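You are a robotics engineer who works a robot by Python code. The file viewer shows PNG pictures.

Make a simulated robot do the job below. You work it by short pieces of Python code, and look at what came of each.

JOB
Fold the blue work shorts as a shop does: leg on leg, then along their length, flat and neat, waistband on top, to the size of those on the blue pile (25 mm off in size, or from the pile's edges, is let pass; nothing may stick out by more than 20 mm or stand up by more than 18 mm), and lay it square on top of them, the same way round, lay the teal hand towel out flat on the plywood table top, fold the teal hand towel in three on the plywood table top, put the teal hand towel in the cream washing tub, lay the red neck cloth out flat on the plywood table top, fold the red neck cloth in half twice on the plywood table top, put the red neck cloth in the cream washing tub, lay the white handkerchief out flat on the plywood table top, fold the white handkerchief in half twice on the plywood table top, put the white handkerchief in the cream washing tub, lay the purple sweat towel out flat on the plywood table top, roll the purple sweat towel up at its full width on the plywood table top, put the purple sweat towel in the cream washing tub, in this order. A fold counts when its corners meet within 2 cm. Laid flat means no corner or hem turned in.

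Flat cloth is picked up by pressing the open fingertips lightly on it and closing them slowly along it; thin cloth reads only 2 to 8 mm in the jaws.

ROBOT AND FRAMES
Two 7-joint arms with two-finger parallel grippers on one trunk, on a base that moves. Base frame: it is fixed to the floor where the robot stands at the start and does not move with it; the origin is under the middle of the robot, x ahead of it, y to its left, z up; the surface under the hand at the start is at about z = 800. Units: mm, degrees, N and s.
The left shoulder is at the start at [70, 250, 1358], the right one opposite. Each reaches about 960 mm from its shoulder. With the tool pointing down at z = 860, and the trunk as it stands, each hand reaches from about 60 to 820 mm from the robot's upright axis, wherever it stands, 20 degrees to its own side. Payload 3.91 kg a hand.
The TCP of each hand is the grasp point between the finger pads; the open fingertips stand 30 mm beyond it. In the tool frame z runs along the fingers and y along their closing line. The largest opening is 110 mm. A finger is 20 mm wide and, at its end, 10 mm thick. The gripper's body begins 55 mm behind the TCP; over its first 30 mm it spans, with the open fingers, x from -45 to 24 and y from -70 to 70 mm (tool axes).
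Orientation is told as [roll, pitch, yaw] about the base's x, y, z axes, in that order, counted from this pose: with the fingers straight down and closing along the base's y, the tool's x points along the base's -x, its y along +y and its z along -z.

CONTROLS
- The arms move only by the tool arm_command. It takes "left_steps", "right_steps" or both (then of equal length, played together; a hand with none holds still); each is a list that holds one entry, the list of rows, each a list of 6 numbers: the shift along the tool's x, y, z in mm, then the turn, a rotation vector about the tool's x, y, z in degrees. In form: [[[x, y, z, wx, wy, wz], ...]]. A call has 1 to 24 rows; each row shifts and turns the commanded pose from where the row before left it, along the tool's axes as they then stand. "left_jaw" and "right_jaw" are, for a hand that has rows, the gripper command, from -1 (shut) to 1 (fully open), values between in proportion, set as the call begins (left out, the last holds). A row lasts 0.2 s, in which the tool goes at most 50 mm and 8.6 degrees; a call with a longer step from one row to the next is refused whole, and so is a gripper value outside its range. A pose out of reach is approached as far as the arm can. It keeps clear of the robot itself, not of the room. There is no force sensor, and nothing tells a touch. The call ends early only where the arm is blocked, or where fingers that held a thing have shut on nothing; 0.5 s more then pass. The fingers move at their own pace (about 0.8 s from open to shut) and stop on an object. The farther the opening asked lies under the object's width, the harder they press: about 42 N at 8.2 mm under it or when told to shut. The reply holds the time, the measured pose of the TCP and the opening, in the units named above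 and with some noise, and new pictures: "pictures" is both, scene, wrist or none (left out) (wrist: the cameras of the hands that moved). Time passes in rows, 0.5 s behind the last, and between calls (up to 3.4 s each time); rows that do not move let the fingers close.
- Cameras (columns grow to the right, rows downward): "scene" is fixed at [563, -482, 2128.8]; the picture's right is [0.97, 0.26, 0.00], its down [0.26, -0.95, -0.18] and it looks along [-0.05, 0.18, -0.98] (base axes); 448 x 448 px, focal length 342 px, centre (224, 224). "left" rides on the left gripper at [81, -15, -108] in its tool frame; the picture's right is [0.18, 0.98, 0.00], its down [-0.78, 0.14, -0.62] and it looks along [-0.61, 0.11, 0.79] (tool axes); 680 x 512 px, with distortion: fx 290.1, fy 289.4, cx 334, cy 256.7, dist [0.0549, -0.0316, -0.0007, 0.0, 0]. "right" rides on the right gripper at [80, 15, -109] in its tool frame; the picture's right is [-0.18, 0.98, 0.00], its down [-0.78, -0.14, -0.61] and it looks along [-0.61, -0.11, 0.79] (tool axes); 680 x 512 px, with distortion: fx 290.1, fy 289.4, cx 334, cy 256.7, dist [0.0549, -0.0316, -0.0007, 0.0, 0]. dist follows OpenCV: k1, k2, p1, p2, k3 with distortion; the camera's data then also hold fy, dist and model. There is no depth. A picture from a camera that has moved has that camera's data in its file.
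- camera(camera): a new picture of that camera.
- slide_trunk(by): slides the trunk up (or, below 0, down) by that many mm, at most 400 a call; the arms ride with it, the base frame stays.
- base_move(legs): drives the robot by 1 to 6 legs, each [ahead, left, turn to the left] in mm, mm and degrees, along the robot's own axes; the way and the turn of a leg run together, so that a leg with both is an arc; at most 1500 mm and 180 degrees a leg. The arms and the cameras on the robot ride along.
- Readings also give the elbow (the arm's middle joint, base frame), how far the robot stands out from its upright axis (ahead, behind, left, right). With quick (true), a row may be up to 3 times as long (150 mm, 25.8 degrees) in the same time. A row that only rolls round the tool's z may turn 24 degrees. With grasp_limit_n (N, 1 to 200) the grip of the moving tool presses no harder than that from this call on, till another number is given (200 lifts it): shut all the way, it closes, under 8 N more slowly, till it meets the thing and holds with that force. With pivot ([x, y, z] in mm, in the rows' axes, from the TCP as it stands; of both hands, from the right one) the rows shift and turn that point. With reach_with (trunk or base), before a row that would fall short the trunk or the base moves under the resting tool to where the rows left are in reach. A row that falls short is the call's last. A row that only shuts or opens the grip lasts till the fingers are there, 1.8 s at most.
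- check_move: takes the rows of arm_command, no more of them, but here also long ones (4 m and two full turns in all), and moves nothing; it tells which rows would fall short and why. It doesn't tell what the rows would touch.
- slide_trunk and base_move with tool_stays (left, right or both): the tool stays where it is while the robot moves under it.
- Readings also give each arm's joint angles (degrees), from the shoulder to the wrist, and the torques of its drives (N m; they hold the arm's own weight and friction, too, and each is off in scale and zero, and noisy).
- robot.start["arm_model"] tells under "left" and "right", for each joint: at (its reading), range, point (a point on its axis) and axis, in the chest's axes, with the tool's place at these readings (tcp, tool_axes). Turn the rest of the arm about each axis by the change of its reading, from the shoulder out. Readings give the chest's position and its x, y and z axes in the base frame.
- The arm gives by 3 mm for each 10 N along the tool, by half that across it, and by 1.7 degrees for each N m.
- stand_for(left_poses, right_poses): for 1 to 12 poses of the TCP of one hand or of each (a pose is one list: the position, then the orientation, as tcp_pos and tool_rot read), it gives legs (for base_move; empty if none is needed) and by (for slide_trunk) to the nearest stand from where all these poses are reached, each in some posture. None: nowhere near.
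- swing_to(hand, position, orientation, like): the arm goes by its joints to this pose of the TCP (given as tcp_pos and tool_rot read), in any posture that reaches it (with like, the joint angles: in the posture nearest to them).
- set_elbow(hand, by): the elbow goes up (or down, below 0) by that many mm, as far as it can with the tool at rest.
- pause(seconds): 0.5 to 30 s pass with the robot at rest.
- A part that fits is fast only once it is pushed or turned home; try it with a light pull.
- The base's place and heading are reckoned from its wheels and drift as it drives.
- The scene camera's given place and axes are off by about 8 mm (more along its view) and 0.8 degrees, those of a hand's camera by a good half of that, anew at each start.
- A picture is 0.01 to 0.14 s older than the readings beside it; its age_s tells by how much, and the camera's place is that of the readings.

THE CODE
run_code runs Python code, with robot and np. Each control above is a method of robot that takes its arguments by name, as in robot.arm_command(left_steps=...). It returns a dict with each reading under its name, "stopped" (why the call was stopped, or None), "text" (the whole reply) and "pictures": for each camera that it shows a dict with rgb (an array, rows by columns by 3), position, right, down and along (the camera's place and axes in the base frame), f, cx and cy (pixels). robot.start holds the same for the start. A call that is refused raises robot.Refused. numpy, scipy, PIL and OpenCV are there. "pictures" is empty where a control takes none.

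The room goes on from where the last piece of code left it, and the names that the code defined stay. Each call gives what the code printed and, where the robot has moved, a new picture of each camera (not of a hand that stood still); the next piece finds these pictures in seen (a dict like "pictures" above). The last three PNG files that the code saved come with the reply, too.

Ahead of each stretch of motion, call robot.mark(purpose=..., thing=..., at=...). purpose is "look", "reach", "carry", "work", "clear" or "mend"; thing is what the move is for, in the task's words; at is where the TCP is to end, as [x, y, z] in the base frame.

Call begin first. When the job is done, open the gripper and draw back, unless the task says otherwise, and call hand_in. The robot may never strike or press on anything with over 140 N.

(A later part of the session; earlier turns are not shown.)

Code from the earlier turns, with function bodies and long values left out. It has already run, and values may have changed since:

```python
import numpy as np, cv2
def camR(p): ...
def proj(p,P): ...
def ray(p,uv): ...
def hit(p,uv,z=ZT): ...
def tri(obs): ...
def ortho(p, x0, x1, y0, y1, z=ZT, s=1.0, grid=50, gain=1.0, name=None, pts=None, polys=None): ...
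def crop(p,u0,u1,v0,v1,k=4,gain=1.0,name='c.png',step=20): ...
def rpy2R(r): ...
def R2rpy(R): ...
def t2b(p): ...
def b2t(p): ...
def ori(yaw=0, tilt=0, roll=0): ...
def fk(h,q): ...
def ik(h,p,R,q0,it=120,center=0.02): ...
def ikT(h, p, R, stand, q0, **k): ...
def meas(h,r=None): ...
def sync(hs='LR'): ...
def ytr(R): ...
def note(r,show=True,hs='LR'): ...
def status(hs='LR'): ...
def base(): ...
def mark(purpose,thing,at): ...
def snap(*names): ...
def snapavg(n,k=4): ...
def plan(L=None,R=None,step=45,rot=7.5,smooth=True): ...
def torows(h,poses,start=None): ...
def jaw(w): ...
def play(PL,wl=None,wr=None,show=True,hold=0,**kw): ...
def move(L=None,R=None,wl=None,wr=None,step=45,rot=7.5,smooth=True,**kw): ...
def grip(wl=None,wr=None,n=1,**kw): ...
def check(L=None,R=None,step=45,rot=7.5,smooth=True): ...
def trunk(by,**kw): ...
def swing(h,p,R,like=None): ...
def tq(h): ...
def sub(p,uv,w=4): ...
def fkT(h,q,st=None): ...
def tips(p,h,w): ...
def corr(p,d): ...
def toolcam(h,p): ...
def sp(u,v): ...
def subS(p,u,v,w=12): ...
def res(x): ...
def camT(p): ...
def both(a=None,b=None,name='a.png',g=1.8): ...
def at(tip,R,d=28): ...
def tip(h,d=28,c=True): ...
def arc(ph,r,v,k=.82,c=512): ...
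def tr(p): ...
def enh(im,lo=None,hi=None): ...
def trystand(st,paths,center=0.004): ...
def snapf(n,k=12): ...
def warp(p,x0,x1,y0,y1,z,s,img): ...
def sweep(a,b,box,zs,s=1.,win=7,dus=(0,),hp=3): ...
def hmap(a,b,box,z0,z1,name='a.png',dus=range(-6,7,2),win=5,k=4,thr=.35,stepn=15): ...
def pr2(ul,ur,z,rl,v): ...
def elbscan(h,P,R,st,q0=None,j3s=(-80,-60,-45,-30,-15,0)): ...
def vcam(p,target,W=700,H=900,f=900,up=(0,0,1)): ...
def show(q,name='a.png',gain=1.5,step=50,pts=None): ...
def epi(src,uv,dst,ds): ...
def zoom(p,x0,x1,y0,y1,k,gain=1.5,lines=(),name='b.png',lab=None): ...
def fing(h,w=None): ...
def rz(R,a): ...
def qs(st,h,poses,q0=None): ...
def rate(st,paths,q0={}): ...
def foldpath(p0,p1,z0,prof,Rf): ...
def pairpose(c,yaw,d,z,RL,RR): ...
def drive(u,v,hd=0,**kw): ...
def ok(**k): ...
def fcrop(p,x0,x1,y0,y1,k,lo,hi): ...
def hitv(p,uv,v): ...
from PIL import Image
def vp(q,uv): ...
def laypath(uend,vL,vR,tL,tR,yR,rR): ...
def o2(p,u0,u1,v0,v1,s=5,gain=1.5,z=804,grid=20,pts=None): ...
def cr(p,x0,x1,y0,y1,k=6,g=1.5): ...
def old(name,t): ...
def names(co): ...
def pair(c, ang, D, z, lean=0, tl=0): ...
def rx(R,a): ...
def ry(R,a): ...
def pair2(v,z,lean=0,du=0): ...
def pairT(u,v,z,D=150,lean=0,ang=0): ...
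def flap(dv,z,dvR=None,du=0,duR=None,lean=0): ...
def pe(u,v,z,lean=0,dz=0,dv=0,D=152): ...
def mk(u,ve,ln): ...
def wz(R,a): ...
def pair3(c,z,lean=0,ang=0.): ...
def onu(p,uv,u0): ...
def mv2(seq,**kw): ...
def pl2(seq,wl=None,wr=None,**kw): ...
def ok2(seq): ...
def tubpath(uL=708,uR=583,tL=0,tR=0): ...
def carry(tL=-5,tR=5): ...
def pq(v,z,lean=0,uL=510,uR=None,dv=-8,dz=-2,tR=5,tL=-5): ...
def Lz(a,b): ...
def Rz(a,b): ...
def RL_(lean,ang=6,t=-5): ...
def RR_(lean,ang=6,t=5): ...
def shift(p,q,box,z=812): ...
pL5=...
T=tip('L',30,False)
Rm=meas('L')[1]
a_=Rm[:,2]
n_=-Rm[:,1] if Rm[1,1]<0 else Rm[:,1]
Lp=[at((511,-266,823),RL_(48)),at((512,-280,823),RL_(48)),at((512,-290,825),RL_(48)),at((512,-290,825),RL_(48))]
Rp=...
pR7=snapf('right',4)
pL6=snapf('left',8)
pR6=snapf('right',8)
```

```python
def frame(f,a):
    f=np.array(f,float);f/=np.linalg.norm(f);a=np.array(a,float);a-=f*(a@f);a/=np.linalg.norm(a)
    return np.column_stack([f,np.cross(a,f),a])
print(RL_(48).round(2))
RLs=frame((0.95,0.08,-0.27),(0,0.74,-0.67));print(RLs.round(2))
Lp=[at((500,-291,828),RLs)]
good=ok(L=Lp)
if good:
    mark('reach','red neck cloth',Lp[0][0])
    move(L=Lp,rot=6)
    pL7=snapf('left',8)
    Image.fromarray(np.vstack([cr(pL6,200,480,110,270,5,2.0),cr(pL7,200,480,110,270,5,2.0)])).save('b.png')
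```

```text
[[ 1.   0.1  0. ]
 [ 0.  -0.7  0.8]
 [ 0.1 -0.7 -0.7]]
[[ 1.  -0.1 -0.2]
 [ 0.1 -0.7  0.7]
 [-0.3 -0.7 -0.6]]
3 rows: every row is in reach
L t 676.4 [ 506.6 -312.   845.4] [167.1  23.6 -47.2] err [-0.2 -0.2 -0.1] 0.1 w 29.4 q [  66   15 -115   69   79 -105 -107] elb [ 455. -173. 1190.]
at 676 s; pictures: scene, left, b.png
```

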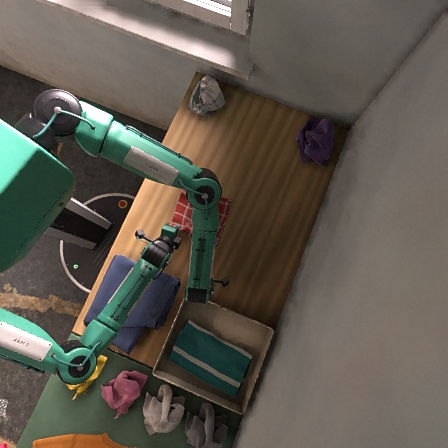

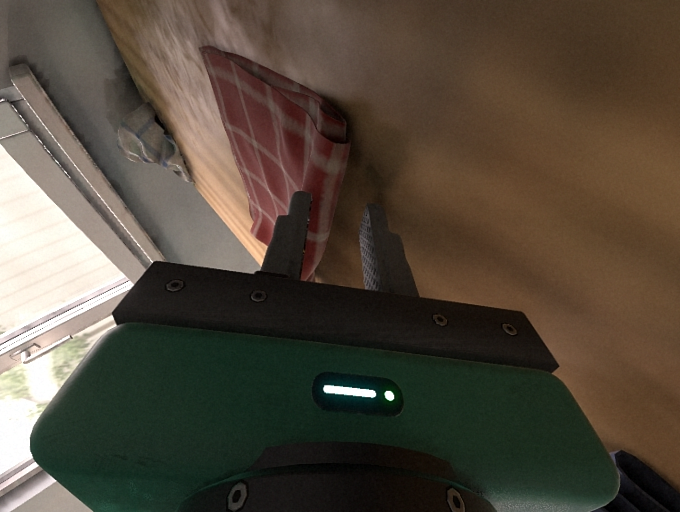

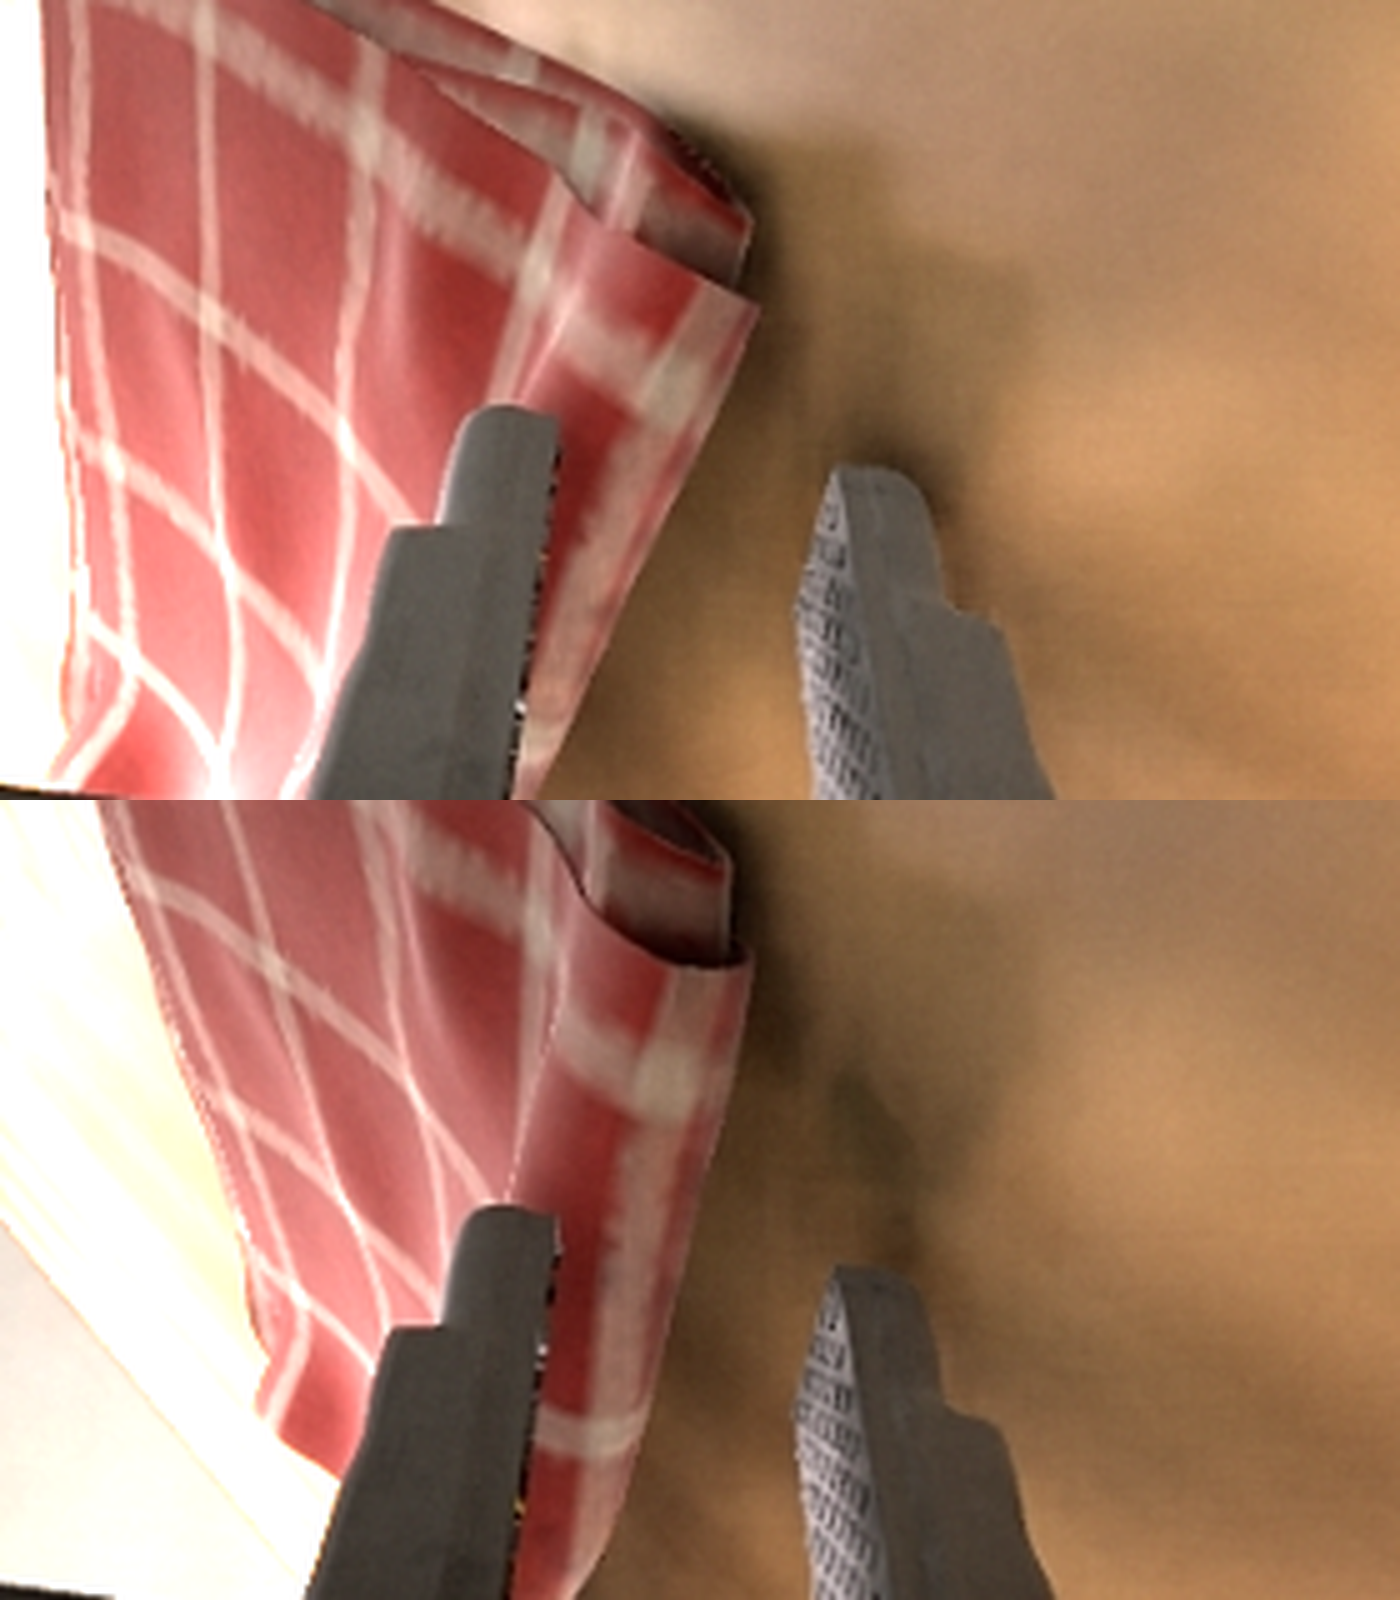

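```python
def Z(a,b): return [(pL6,(200+a[0]/5,110+a[1]/5)),(pL7,(200+b[0]/5,110+(b[1]-800)/5))]
print(pL6['position'],pL7['position'])
T=tip('L',30,False);Rm=meas('L')[1];a_=Rm[:,2];n_=-Rm[:,1];f_=Rm[:,0]
for n,o in dict(apex=Z((760,312),(753,960)),mid1=Z((672,390),(668,1085)),mid2=Z((540,748),(610,1432)),inner=Z((752,218),(730,868)),E41=Z((535,285),(535,935)),E4edge=Z((565,185),(547,818)),E32=Z((345,432),(410,1085)),E31=Z((365,150),(385,825))).items():
    P,e=tri(o);print(n,P,e,'f',round((P-T)@f_,1),'depth',round(-(P-T)@a_,1),'n',round((P-T)@n_,1))
print(T,a_,n_)
```

```text
[ 590.4 -381.8  936.6] [ 614.1 -379.6  906. ]
apex [ 530.7 -276.2  808.4] [0.1, 0.1] f 36.1 depth -13.9 n 0.2
mid1 [ 524.  -279.8  823. ] [0.3, 0.3] f 25.5 depth -3.8 n 7.6
mid2 [ 475.2 -279.9  830.8] [0.5, 0.5] f -23.4 depth -10.6 n 5.8
inner [ 540.2 -273.5  810.4] [0.4, 0.4] f 45.0 depth -12.4 n 5.0
E41 [ 517.7 -239.8  810.8] [0.2, 0.2] f 26.0 depth -42.7 n 24.2
E4edge [ 529.6 -237.2  806.5] [0.1, 0.1] f 38.8 depth -44.4 n 24.5
E32 [ 473.9 -199.9  809.6] [0.1, 0.1] f -12.3 depth -83.7 n 43.0
E31 [ 520.3 -206.5  813.7] [2.5, 2.5] f 30.4 depth -65.1 n 48.7
[ 499.3 -289.7  826.7] [-0.2  0.7 -0.6] [0.2 0.7 0.7]
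at 676 s; pictures: none, as the robot has not moved
```

```python
mark('carry','red neck cloth',at((392,-268,897),RR_(36,5,-4))[0])
move(R=[at((392,-268,897),RR_(36,5,-4))],step=16)
pL8=snapf('left',8);pR8=snapf('right',8)
Image.fromarray(np.vstack([cr(pL8,200,480,90,250,5,2.0),cr(pR8,200,480,110,270,5,1.4)])).save('b.png')
```

```text
R t 677.5 [ 395.1 -284.2  920.3] [ 5.1 -4.1 36.2] err [-0.3  0.   0.7] 0.3 w 3.2 q [  62    3 -102   88   80  -44   64] elb [ 335. -744. 1167.]
at 678 s; pictures: scene, right, b.png
```

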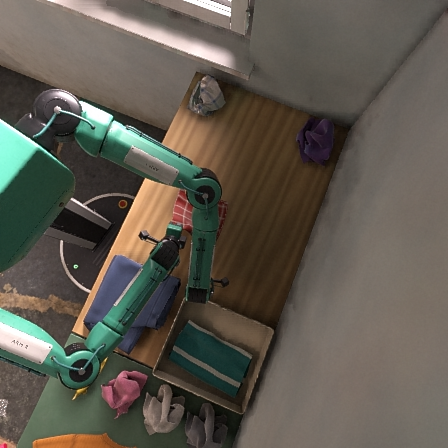

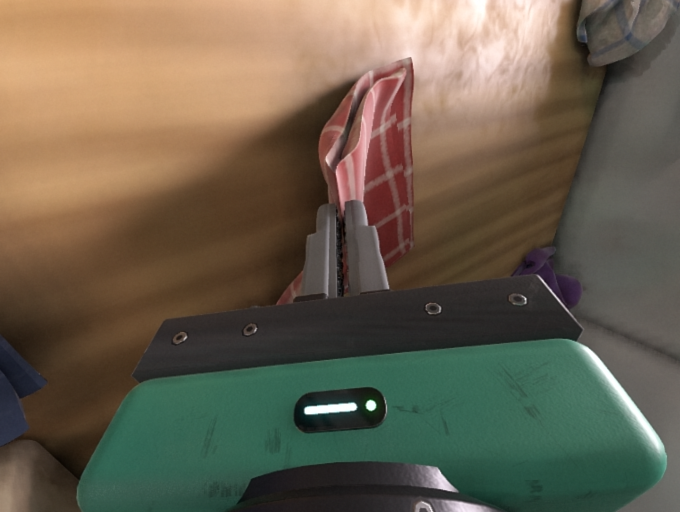

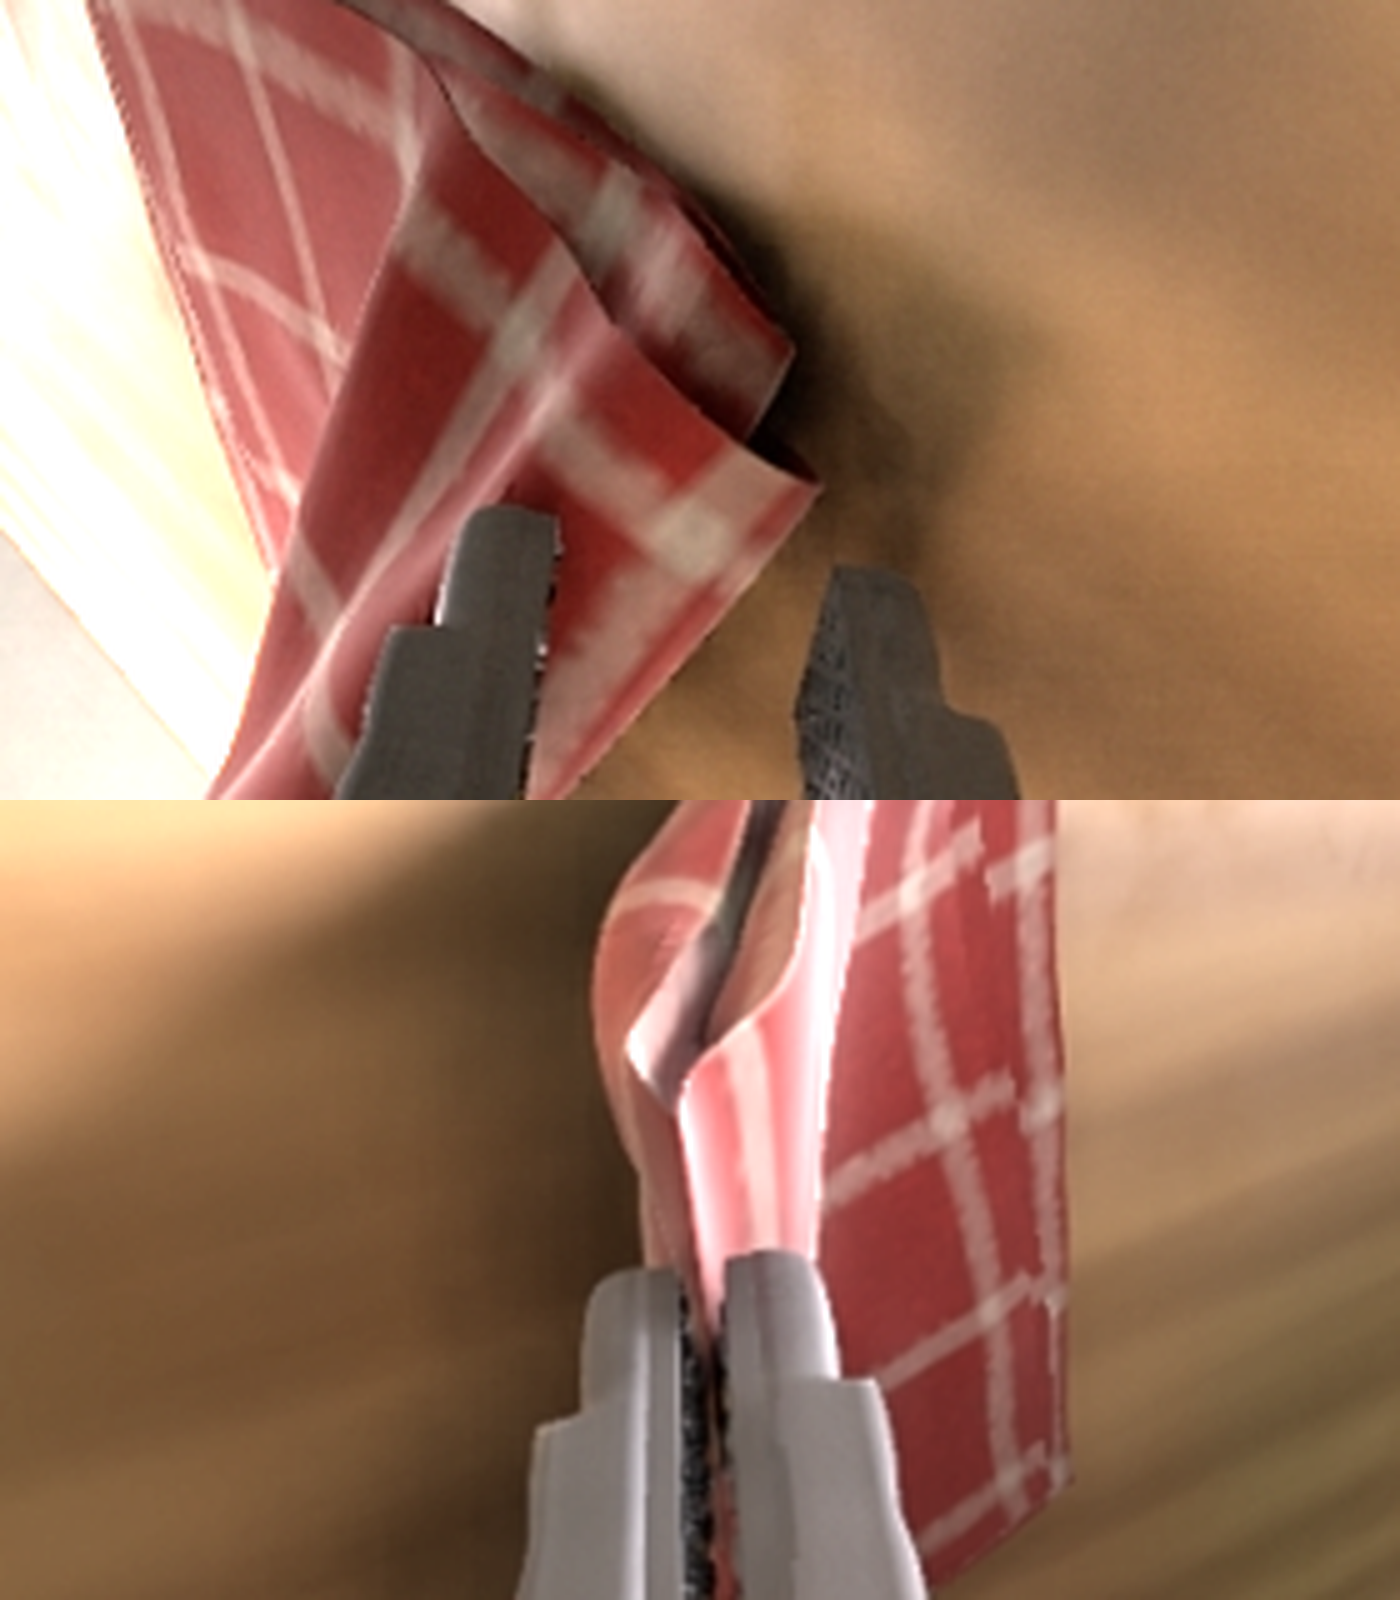

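```python
px=lambda x,y:(200+x/5,90+y/5)
for z in (806,810,815,820): print(z,hit(pL8,px(820,490),z),hit(pL8,px(795,350),z))
for z in (820,825,830,835): print('mid1',z,hit(pL8,px(700,540),z))
for z in (812,818,824): print('E41',z,hit(pL8,px(515,345),z))
for u in (500,490,480): print('apexline',u,onu(pL8,px(680,660),u),onu(pL8,px(560,800),u-25))
pS=snapf('scene',20)
ortho(pS,330,600,-360,-60,z=825,s=3.5,gain=1.6,grid=20,name='a.png')
```

```text
806 [ 507.  -287.7  806. ] [ 521.9 -281.4  806. ]
810 [ 511.2 -291.4  810. ] [ 525.6 -285.4  810. ]
815 [ 516.6 -295.9  815. ] [ 530.2 -290.2  815. ]
820 [ 521.9 -300.5  820. ] [ 534.8 -295.1  820. ]
mid1 820 [ 503.8 -283.   820. ]
mid1 825 [ 510.2 -288.6  825. ]
mid1 830 [ 516.6 -294.2  830. ]
mid1 835 [ 523.  -299.8  835. ]
E41 812 [ 500.9 -235.3  812. ]
E41 818 [ 508.1 -244.5  818. ]
E41 824 [ 515.3 -253.7  824. ]
apexline 500 [ 500.  -293.6  831.6] [ 475.  -284.4  842.5]
apexline 490 [ 490.  -286.1  825.1] [ 465.  -277.5  837.9]
apexline 480 [ 480.  -278.5  818.5] [ 455.  -270.7  833.3]
at 678 s; pictures: a.png
```

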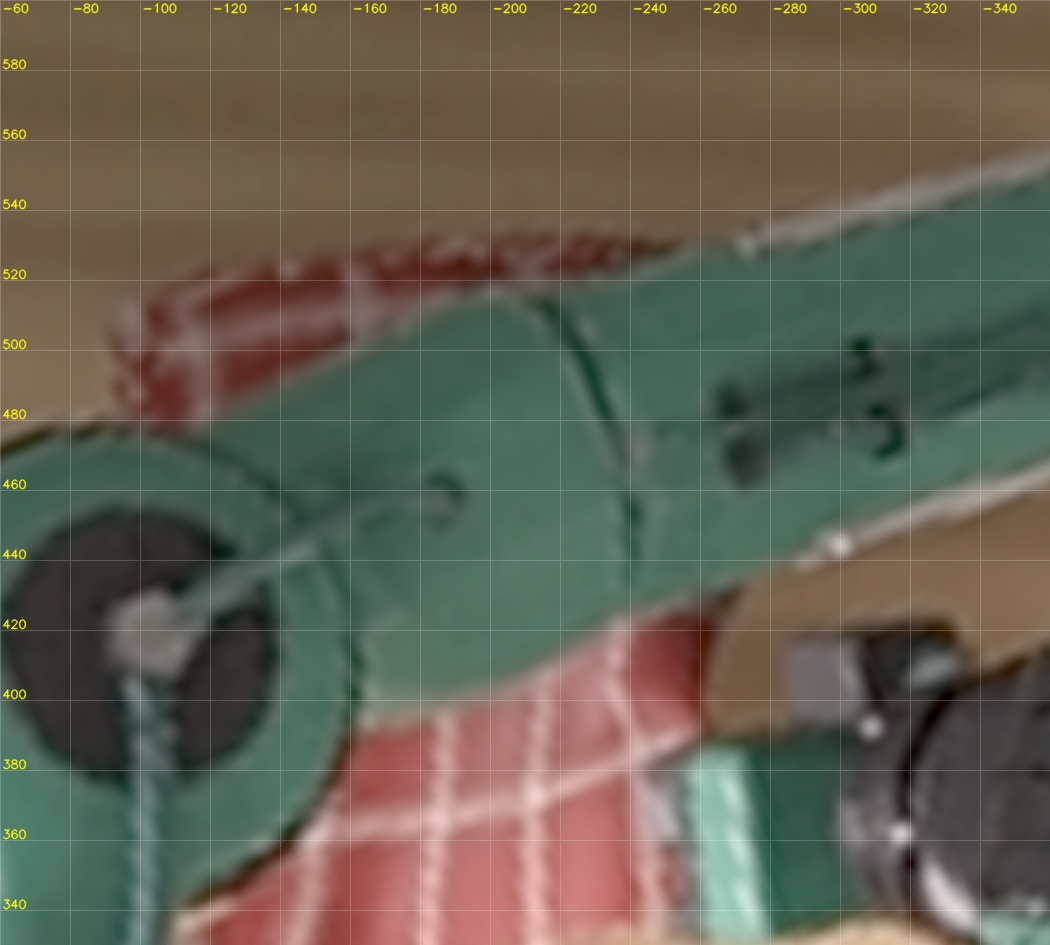

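```python
f_=np.array([0.82,-0.02,-0.57]);dn=np.array([-0.57,0,-0.82]);th=np.radians(42)
a_=np.cos(th)*np.array([0,1,0])+np.sin(th)*dn
RLs=frame(f_,a_);a_=RLs[:,2];n_=-RLs[:,1];print(RLs.round(2))
TG=np.array([483,-265,833.])-3*n_
Lp=[at(np.array([499,-299,836.]),frame((0.9,0.04,-0.42),(0,0.74,-0.67))),at(TG-40*a_,RLs),at(TG-22*a_,RLs)]
print([p[0] for p in Lp],TG-40*a_)
good=ok(L=Lp+[at(TG,RLs)])
cam=Lp[-1][0]+RLs@np.array([81,-15,-108]);print('cam',cam,'wrist',Lp[1][0]-220*a_)
if good:
    mark('reach','red neck cloth',at(TG,RLs)[0])
    move(L=Lp,wl=34,step=14,rot=6)
    pL9=snapf('left',8)
    Image.fromarray(np.vstack([cr(pL8,200,480,110,270,5,2.0),cr(pL9,200,480,110,270,5,2.0)])).save('b.png')
```

```text
[[ 0.8 -0.4 -0.4]
 [-0.  -0.7  0.7]
 [-0.6 -0.6 -0.6]]
[array([ 507.4, -320.5,  851.9]), array([ 506.8, -317.6,  869.1]), array([ 500.2, -304.2,  859.1])] [ 496.5 -296.7  853.5]
4 rows: every row is in reach
cam [ 613.1 -376.1  882.1] wrist [ 588.1 -481.1  991.8]
L t 678.9 [ 499.5 -303.9  859.2] [146.9  45.5 -36.9] err [-0.6  0.3  0.1] 0.2 w 33.6 q [  68   14 -118   67   88 -107 -126] elb [ 461. -176. 1201.]
at 679 s; pictures: scene, left, b.png
```

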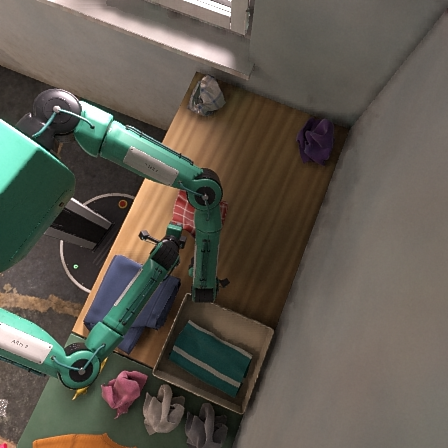

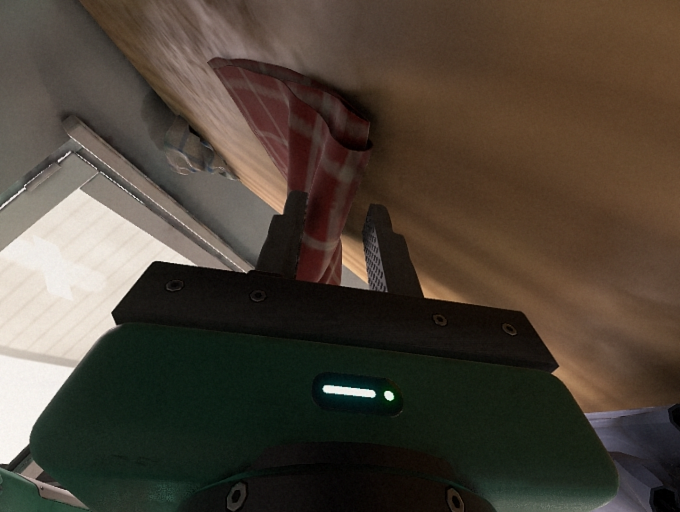

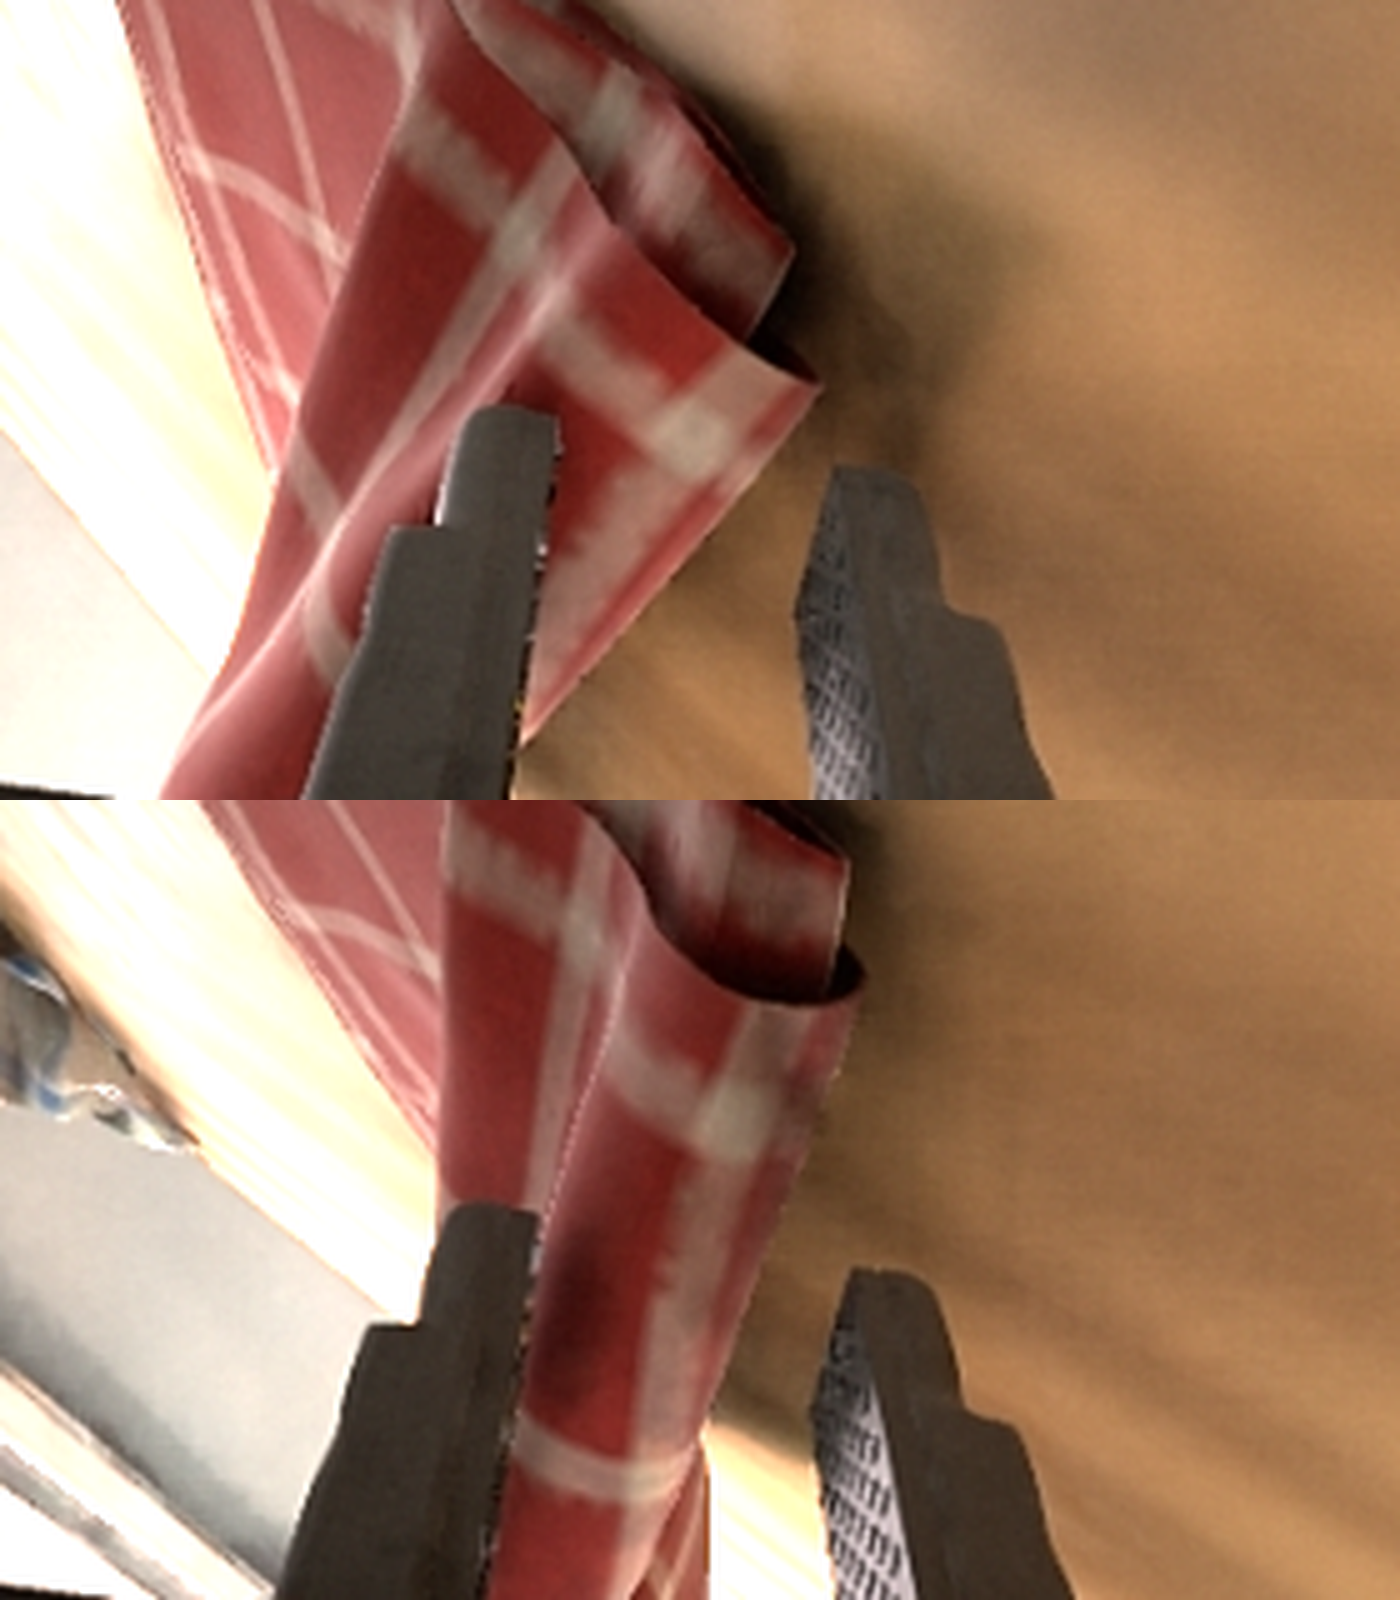

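```python
def Z(a,b): return [(pL8,(200+a[0]/5,110+a[1]/5)),(pL9,(200+b[0]/5,110+(b[1]-800)/5))]
T=tip('L',30,False);Rm=meas('L')[1];a_=Rm[:,2];n_=-Rm[:,1];f_=Rm[:,0]
for n,o in dict(apex=Z((822,385),(865,975)),mid1=Z((700,435),(738,1118)),inner=Z((795,250),(848,862)),E41=Z((515,240),(585,935)),knee1=Z((552,305),(615,1045)),knee2=Z((315,600),(520,1430)),E42=Z((345,520),(520,1290))).items():
    P,e=tri(o);print(n,P,e,'f',round((P-T)@f_,1),'depth',round(-(P-T)@a_,1),'n',round((P-T)@n_,1))
# silhouette and stripe points on the plane of the fingers (f=0)
for n,(x,y) in dict(mid2=(660,1478),k2=(520,1430),sil=(720,1370),sil2=(700,1450),belly=(712,1450)).items():
    P0=np.array(pL9['position']);d=np.array(hit(pL9,(200+x/5,110+(y-800)/5),700))-P0
    if d@a_<0:d=-d
    for ff in (0,-20,-30):
        P=P0+d*((T+ff*f_-P0)@f_)/(d@f_);print(n,ff,'depth',round(-(P-T)@a_,1),'n',round((P-T)@n_,1),end=' | ')
    print()
```

```text
apex [ 532.4 -305.8  826.8] [2.6, 2.6] f 45.5 depth 25.4 n -6.4
mid1 [ 535.9 -309.   844. ] [1.2, 1.2] f 38.7 depth 38.7 n 3.3
inner [ 525.2 -284.4  809.2] [0.3, 0.3] f 49.1 depth -3.0 n -5.8
E41 [ 506.1 -241.6  815.9] [0.4, 0.4] f 28.7 depth -38.0 n 18.6
knee1 [ 529.6 -283.7  839.3] [1.1, 1.1] f 35.5 depth 14.9 n 14.7
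knee2 [ 513.3 -291.2  870. ] [3.9, 3.9] f 4.9 depth 31.7 n 21.0
E42 [ 482.5 -251.1  849.6] [2.2, 2.2] f -9.7 depth -20.8 n 22.2
mid2 0 depth 30.6 n 3.3 | mid2 -20 depth 2.5 n 0.2 | mid2 -30 depth -11.5 n -1.4 | 
k2 0 depth 26.1 n 17.3 | k2 -20 depth -3.1 n 17.6 | k2 -30 depth -17.7 n 17.7 | 
sil 0 depth 8.9 n -3.0 | sil -20 depth -24.5 n -7.7 | sil -30 depth -41.3 n -10.1 | 
sil2 0 depth 24.8 n -0.7 | sil2 -20 depth -4.7 n -4.8 | sil2 -30 depth -19.5 n -6.9 | 
belly 0 depth 24.5 n -1.9 | belly -20 depth -5.1 n -6.3 | belly -30 depth -19.9 n -8.5 |
at 679 s; pictures: none, as the robot has not moved
```

```python
a_=RLs[:,2];n_=-RLs[:,1];f_=RLs[:,0]
T0=tip('L')
Lp=[at(T0+6*n_+3*f_,RLs),at(T0+7*n_+4*f_+13*a_,RLs),at(T0+8*n_+4*f_+26*a_,RLs)]
good=ok(L=Lp)
if good:
    play({'L':Lp},wl=38)
    pL10=snapf('left',8)
    Image.fromarray(cr(pL10,200,480,90,290,5,2.2)).save('b.png')
```

```text
1 rows: every row is in reach
L t 679.9 [ 497.1 -279.3  847. ] [146.9  45.5 -36.9] err [-0.2  0.3 -0.1] 0.2 w 37.8 q [  67   17 -119   68   87 -105 -127] elb [ 458. -160. 1197.]
at 680 s; pictures: scene, left, b.png
```

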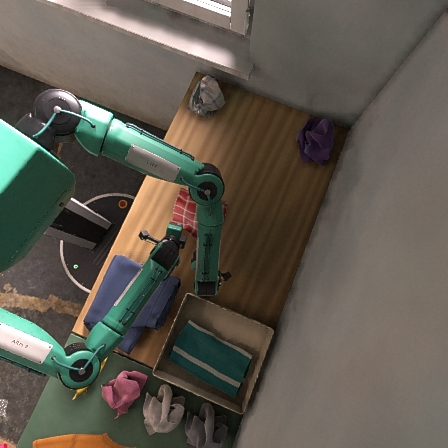

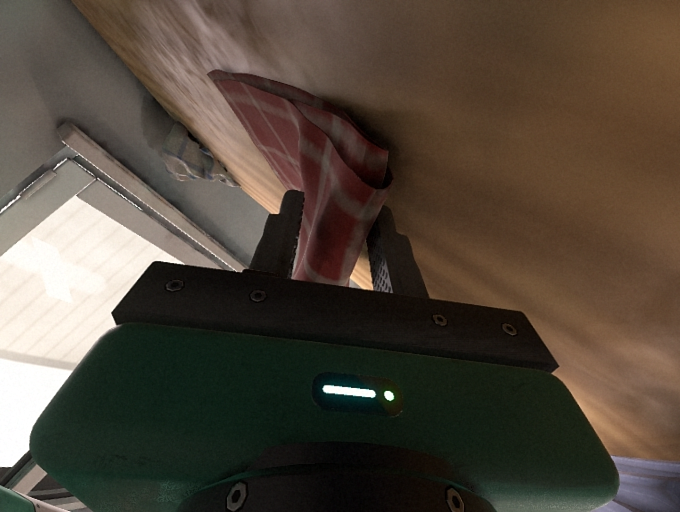

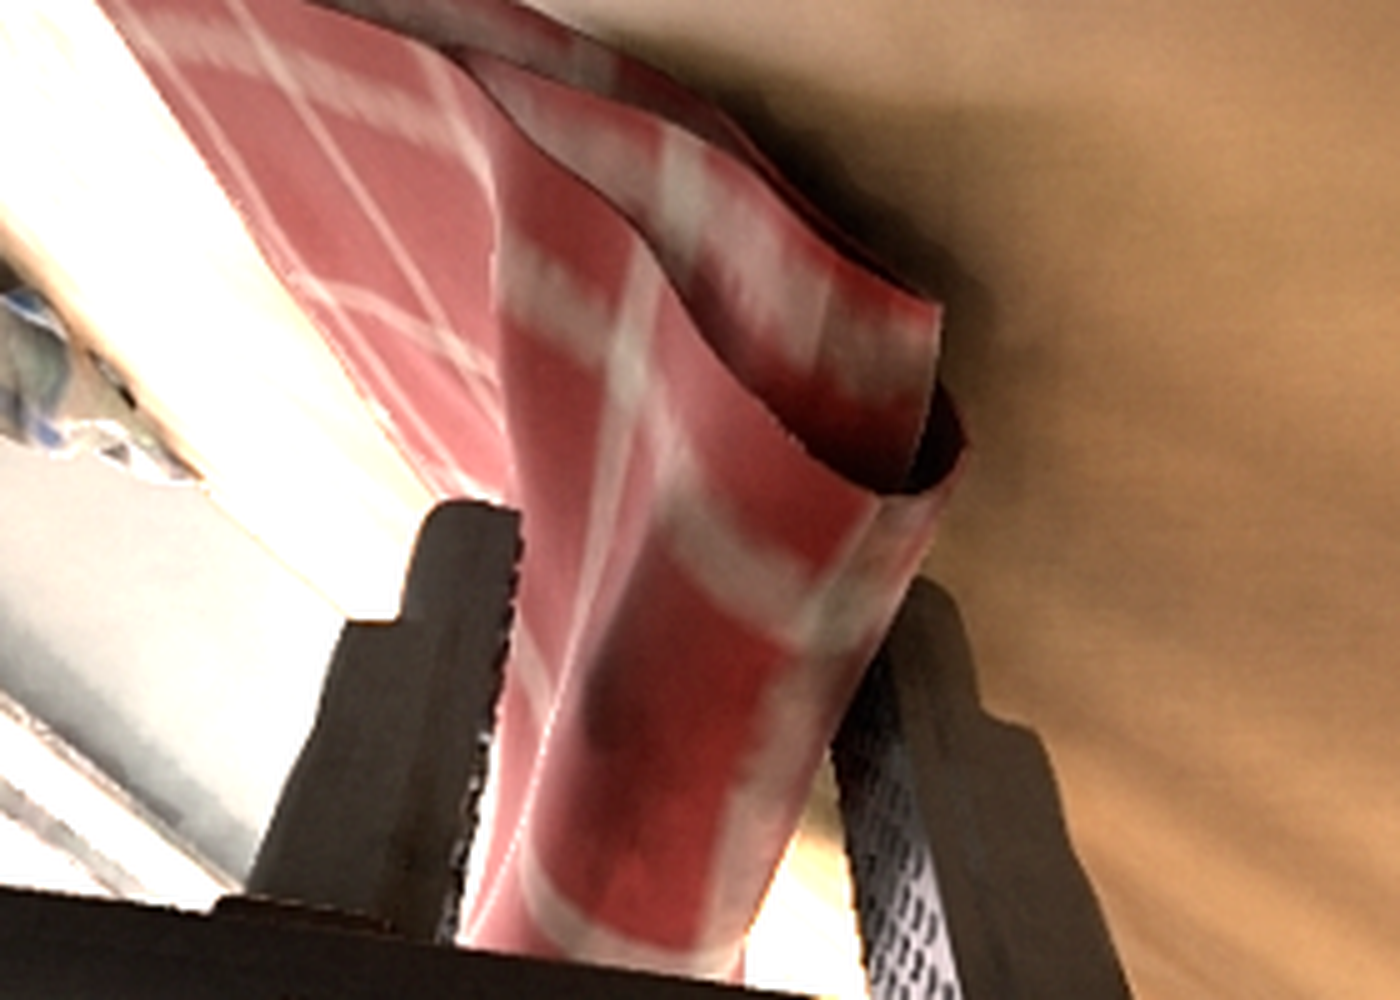

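```python
def Z(a,b): return [(pL9,(200+a[0]/5,110+(a[1]-800)/5)),(pL10,(200+b[0]/5,90+b[1]/5))]
T=tip('L',30,False);Rm=meas('L')[1];a_=Rm[:,2];n_=-Rm[:,1];f_=Rm[:,0]
for n,o in dict(apex=Z((865,975),(968,440)),midedge=Z((780,1002),(905,495)),mid1=Z((738,1118),(840,610)),inner=Z((848,862),(940,308)),E41=Z((585,935),(625,365)),knee1=Z((615,1045),(675,505)),knee2=Z((520,1430),(525,860)),mid2=Z((660,1478),(715,965))).items():
    P,e=tri(o);print(n,P,e,'f',round((P-T)@f_,1),'depth',round(-(P-T)@a_,1),'n',round((P-T)@n_,1))
```

```text
apex [ 515.7 -286.8  812.4] [0.1, 0.1] f 35.2 depth 23.1 n -17.7
midedge [ 531.8 -297.5  829.5] [0.5, 0.5] f 38.9 depth 46.5 n -7.6
mid1 [ 519.4 -292.3  834. ] [0.3, 0.3] f 26.0 depth 40.6 n -6.8
inner [ 516.9 -275.   802.2] [0.3, 0.3] f 41.7 depth 9.0 n -15.4
E41 [ 504.2 -239.4  815.5] [0.8, 0.8] f 22.9 depth -14.6 n 10.9
knee1 [ 511.6 -265.4  829.9] [0.3, 0.3] f 21.3 depth 15.4 n 5.4
knee2 [ 434.8 -229.   856.4] [2.2, 2.2] f -57.6 depth -25.0 n 12.1
mid2 [ 474.  -283.3  855.9] [0.5, 0.5] f -23.9 depth 29.5 n -7.4
at 680 s; pictures: none, as the robot has not moved
```

```python
T0=tip('L');n_=-RLs[:,1]
play({'L':[at(T0+1*n_,RLs),at(T0+2*n_,RLs),at(T0+3*n_,RLs)]},wl=0,grasp_limit_n=30,hold=2)
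pL11=snapf('left',6)
print(tip('L'),tip('R'),np.linalg.norm(tip('L')-tip('R')))
Image.fromarray(cr(pL11,200,480,70,270,5,2.2)).save('b.png')
```

```text
L t 681.4 [ 498.9 -278.2  848.8] [146.9  45.5 -36.8] err [ 0.2 -0.6 -0.1] 0.3 w 2.6 q [  67   17 -119   68   87 -106 -127] elb [ 458. -157. 1199.]
[ 488.3 -256.8  833.3] [ 392. -268.  897.] 115.99293228234082
at 681 s; pictures: scene, left, b.png
```

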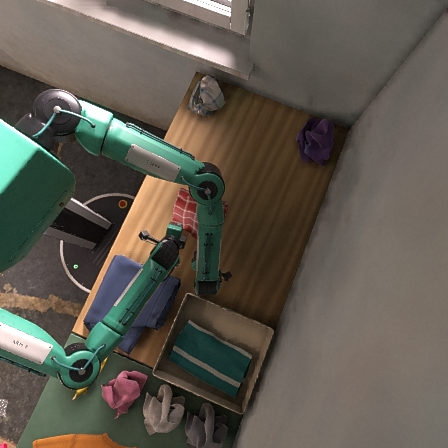

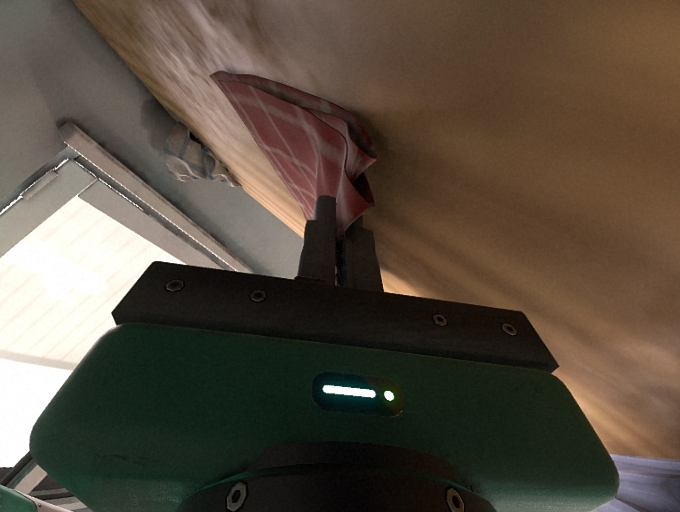

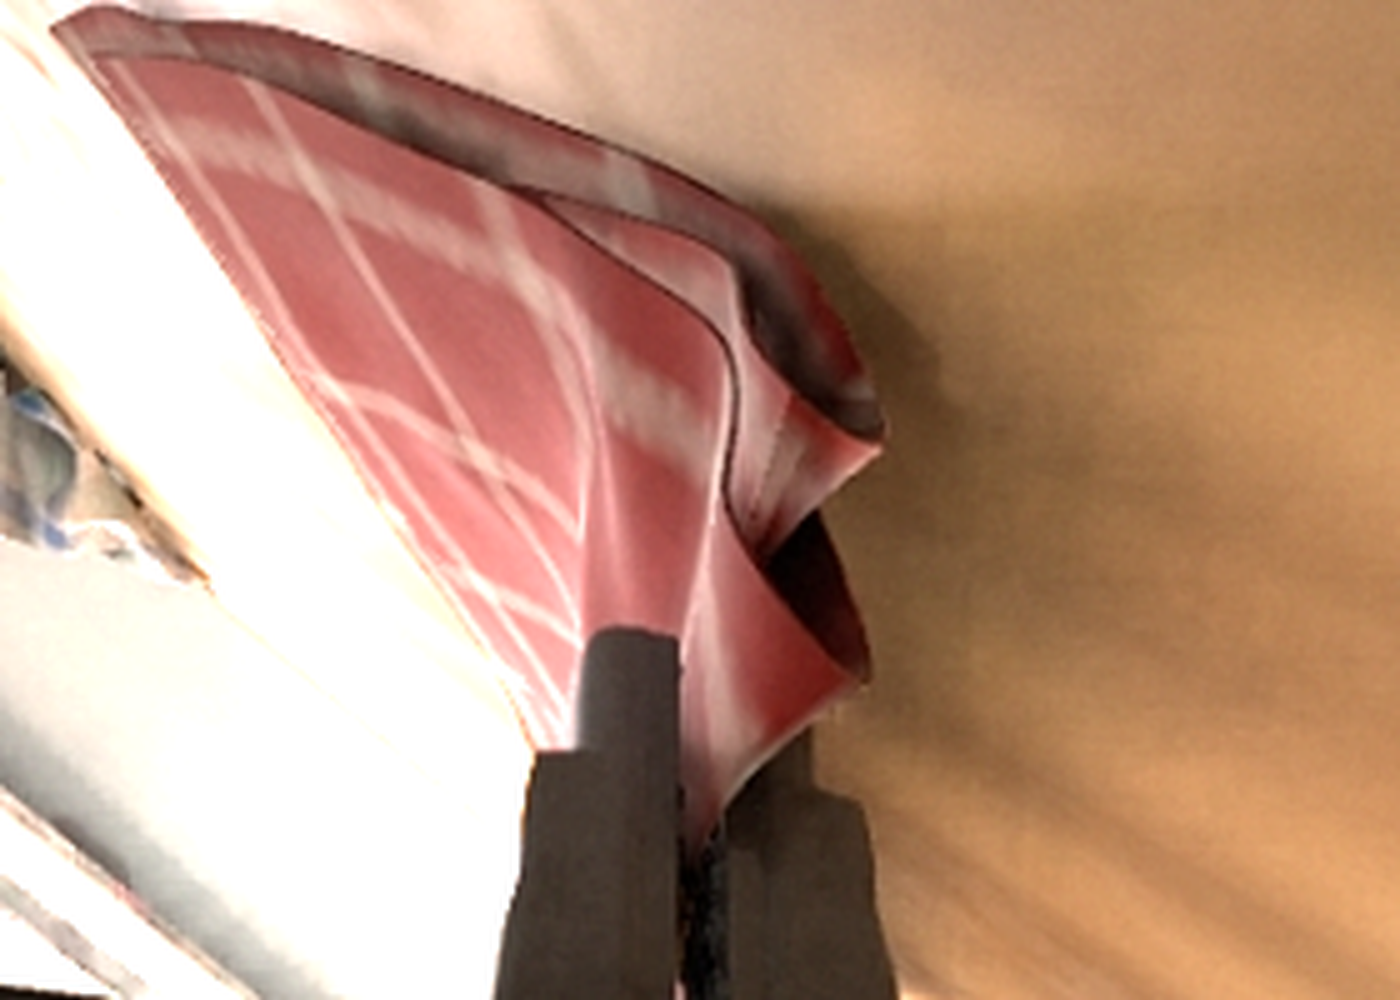

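```python
def pr_(uL,vL,z,lean,ang,sep=118,t=5):
    e=np.array([np.cos(np.radians(ang)),np.sin(np.radians(ang))])
    pR_=np.array([uL,vL])-sep*e
    return at((uL,vL,z),RL_(lean,ang,-t)),at((*pR_,z-2),RR_(lean,ang,t))
seq=[(510,-262,900,36,3,118,0),(515,-250,960,26,4),(525,-245,1020,18,6),(600,-255,1100,14,11),(696,-268,1150,12,16)]
P_=[pr_(*s) for s in seq]
print(ok(L=[p[0] for p in P_],R=[p[1] for p in P_]))
Q=[pr_(*s) for s in [(706,-520,1000,12,0),(706,-590,985,8,0),(706,-640,962,8,0),(706,-690,905,8,0),(706,-738,840,8,0),(706,-738,900,0,0)]]
for st in [(-30,-462,-28,1207),(-30,-462,-28,1250)]: rate(st,{'L':[p[0] for p in Q],'R':[p[1] for p in Q]})
```

```text
14 rows: every row is in reach
True
(-30, -462, -28, 1207)  | L e0 j2 2..37 j4 34..80 j6 94 j7 -117..-108 elb v-460..-224 u494..548 z1128 | R e0 j2 -9..7 j4 63..69 j6 81 j7 28..46 elb v-927..-820 u238..300 z1105
(-30, -462, -28, 1250)  | L e0 j2 0..37 j4 28..80 j6 91 j7 -120..-108 elb v-475..-226 u478..549 z1145 | R e0 j2 -9..6 j4 60..68 j6 79 j7 26..46 elb v-917..-819 u235..300 z1120
at 681 s; pictures: scene
```

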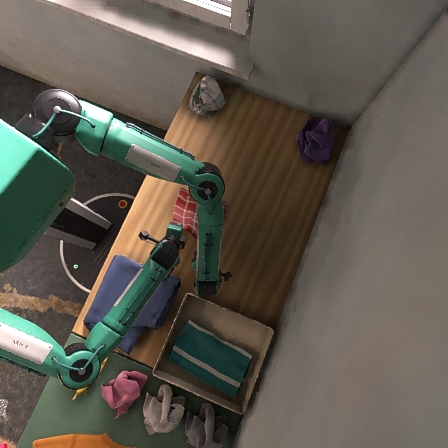

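```python
seq=[(510,-262,900,36,3,118,0),(515,-250,960,26,4),(525,-245,1020,18,6),(600,-255,1085,14,11),(696,-268,1120,12,16)]
P_=[pr_(*s) for s in seq]
good=ok(L=[p[0] for p in P_],R=[p[1] for p in P_])
if good:
    mark('carry','red neck cloth',pr_(706,-738,840,8,0)[0][0])
    move(L=[p[0] for p in P_],R=[p[1] for p in P_],step=28)
    drive(-30,-462,-28)
    print(tip('L'),tip('R'))
    pL1=snapf('left',6);pR1=snapf('right',6);pS=snapf('scene',6)
    a=o2(pL1,480,880,-820,-440,s=2,gain=1.6,z=822);b=o2(pR1,480,880,-820,-440,s=2,gain=1.3,z=822)
    Image.fromarray(np.hstack([a,b])).save('a.png')
```

```text
13 rows: every row is in reach
L t 685.5 [ 695.5 -274.8 1146.5] [-164.    -5.1  -12.2] err [ 0.3 -0.5 -0.8] 0.2 w 2.9 q [  95   38 -101   82   86  -92 -109] elb [ 459.  -26. 1382.]
R t 685.5 [ 582.8 -307.2 1144.7] [15.9  5.1 11.9] err [ 1.  -0.4 -0.6] 0.2 w 3.2 q [ 87  -9 -90  67  91 -77  48] elb [ 390. -674. 1338.]
L t 687.6 [ 705.6 -529.8 1147. ] [179.9  -5.  -12.1] err [0. 0. 0.] 0.0 w 2.9 q [  95   38 -101   82   86  -92 -109] elb [ 546. -227. 1382.]
R t 687.6 [ 587.3 -529.8 1145.5] [-0.3  4.9 12.1] err [0. 0. 0.] 0.0 w 3.2 q [ 87  -9 -90  67  91 -77  48] elb [ 302. -830. 1338.]
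base [ -29.4 -465.7  -27.7 1356.5]
[ 708.  -524.  1119.7] [ 589.7 -524.  1118.2]
at 689 s; pictures: scene, right, left, a.png
```

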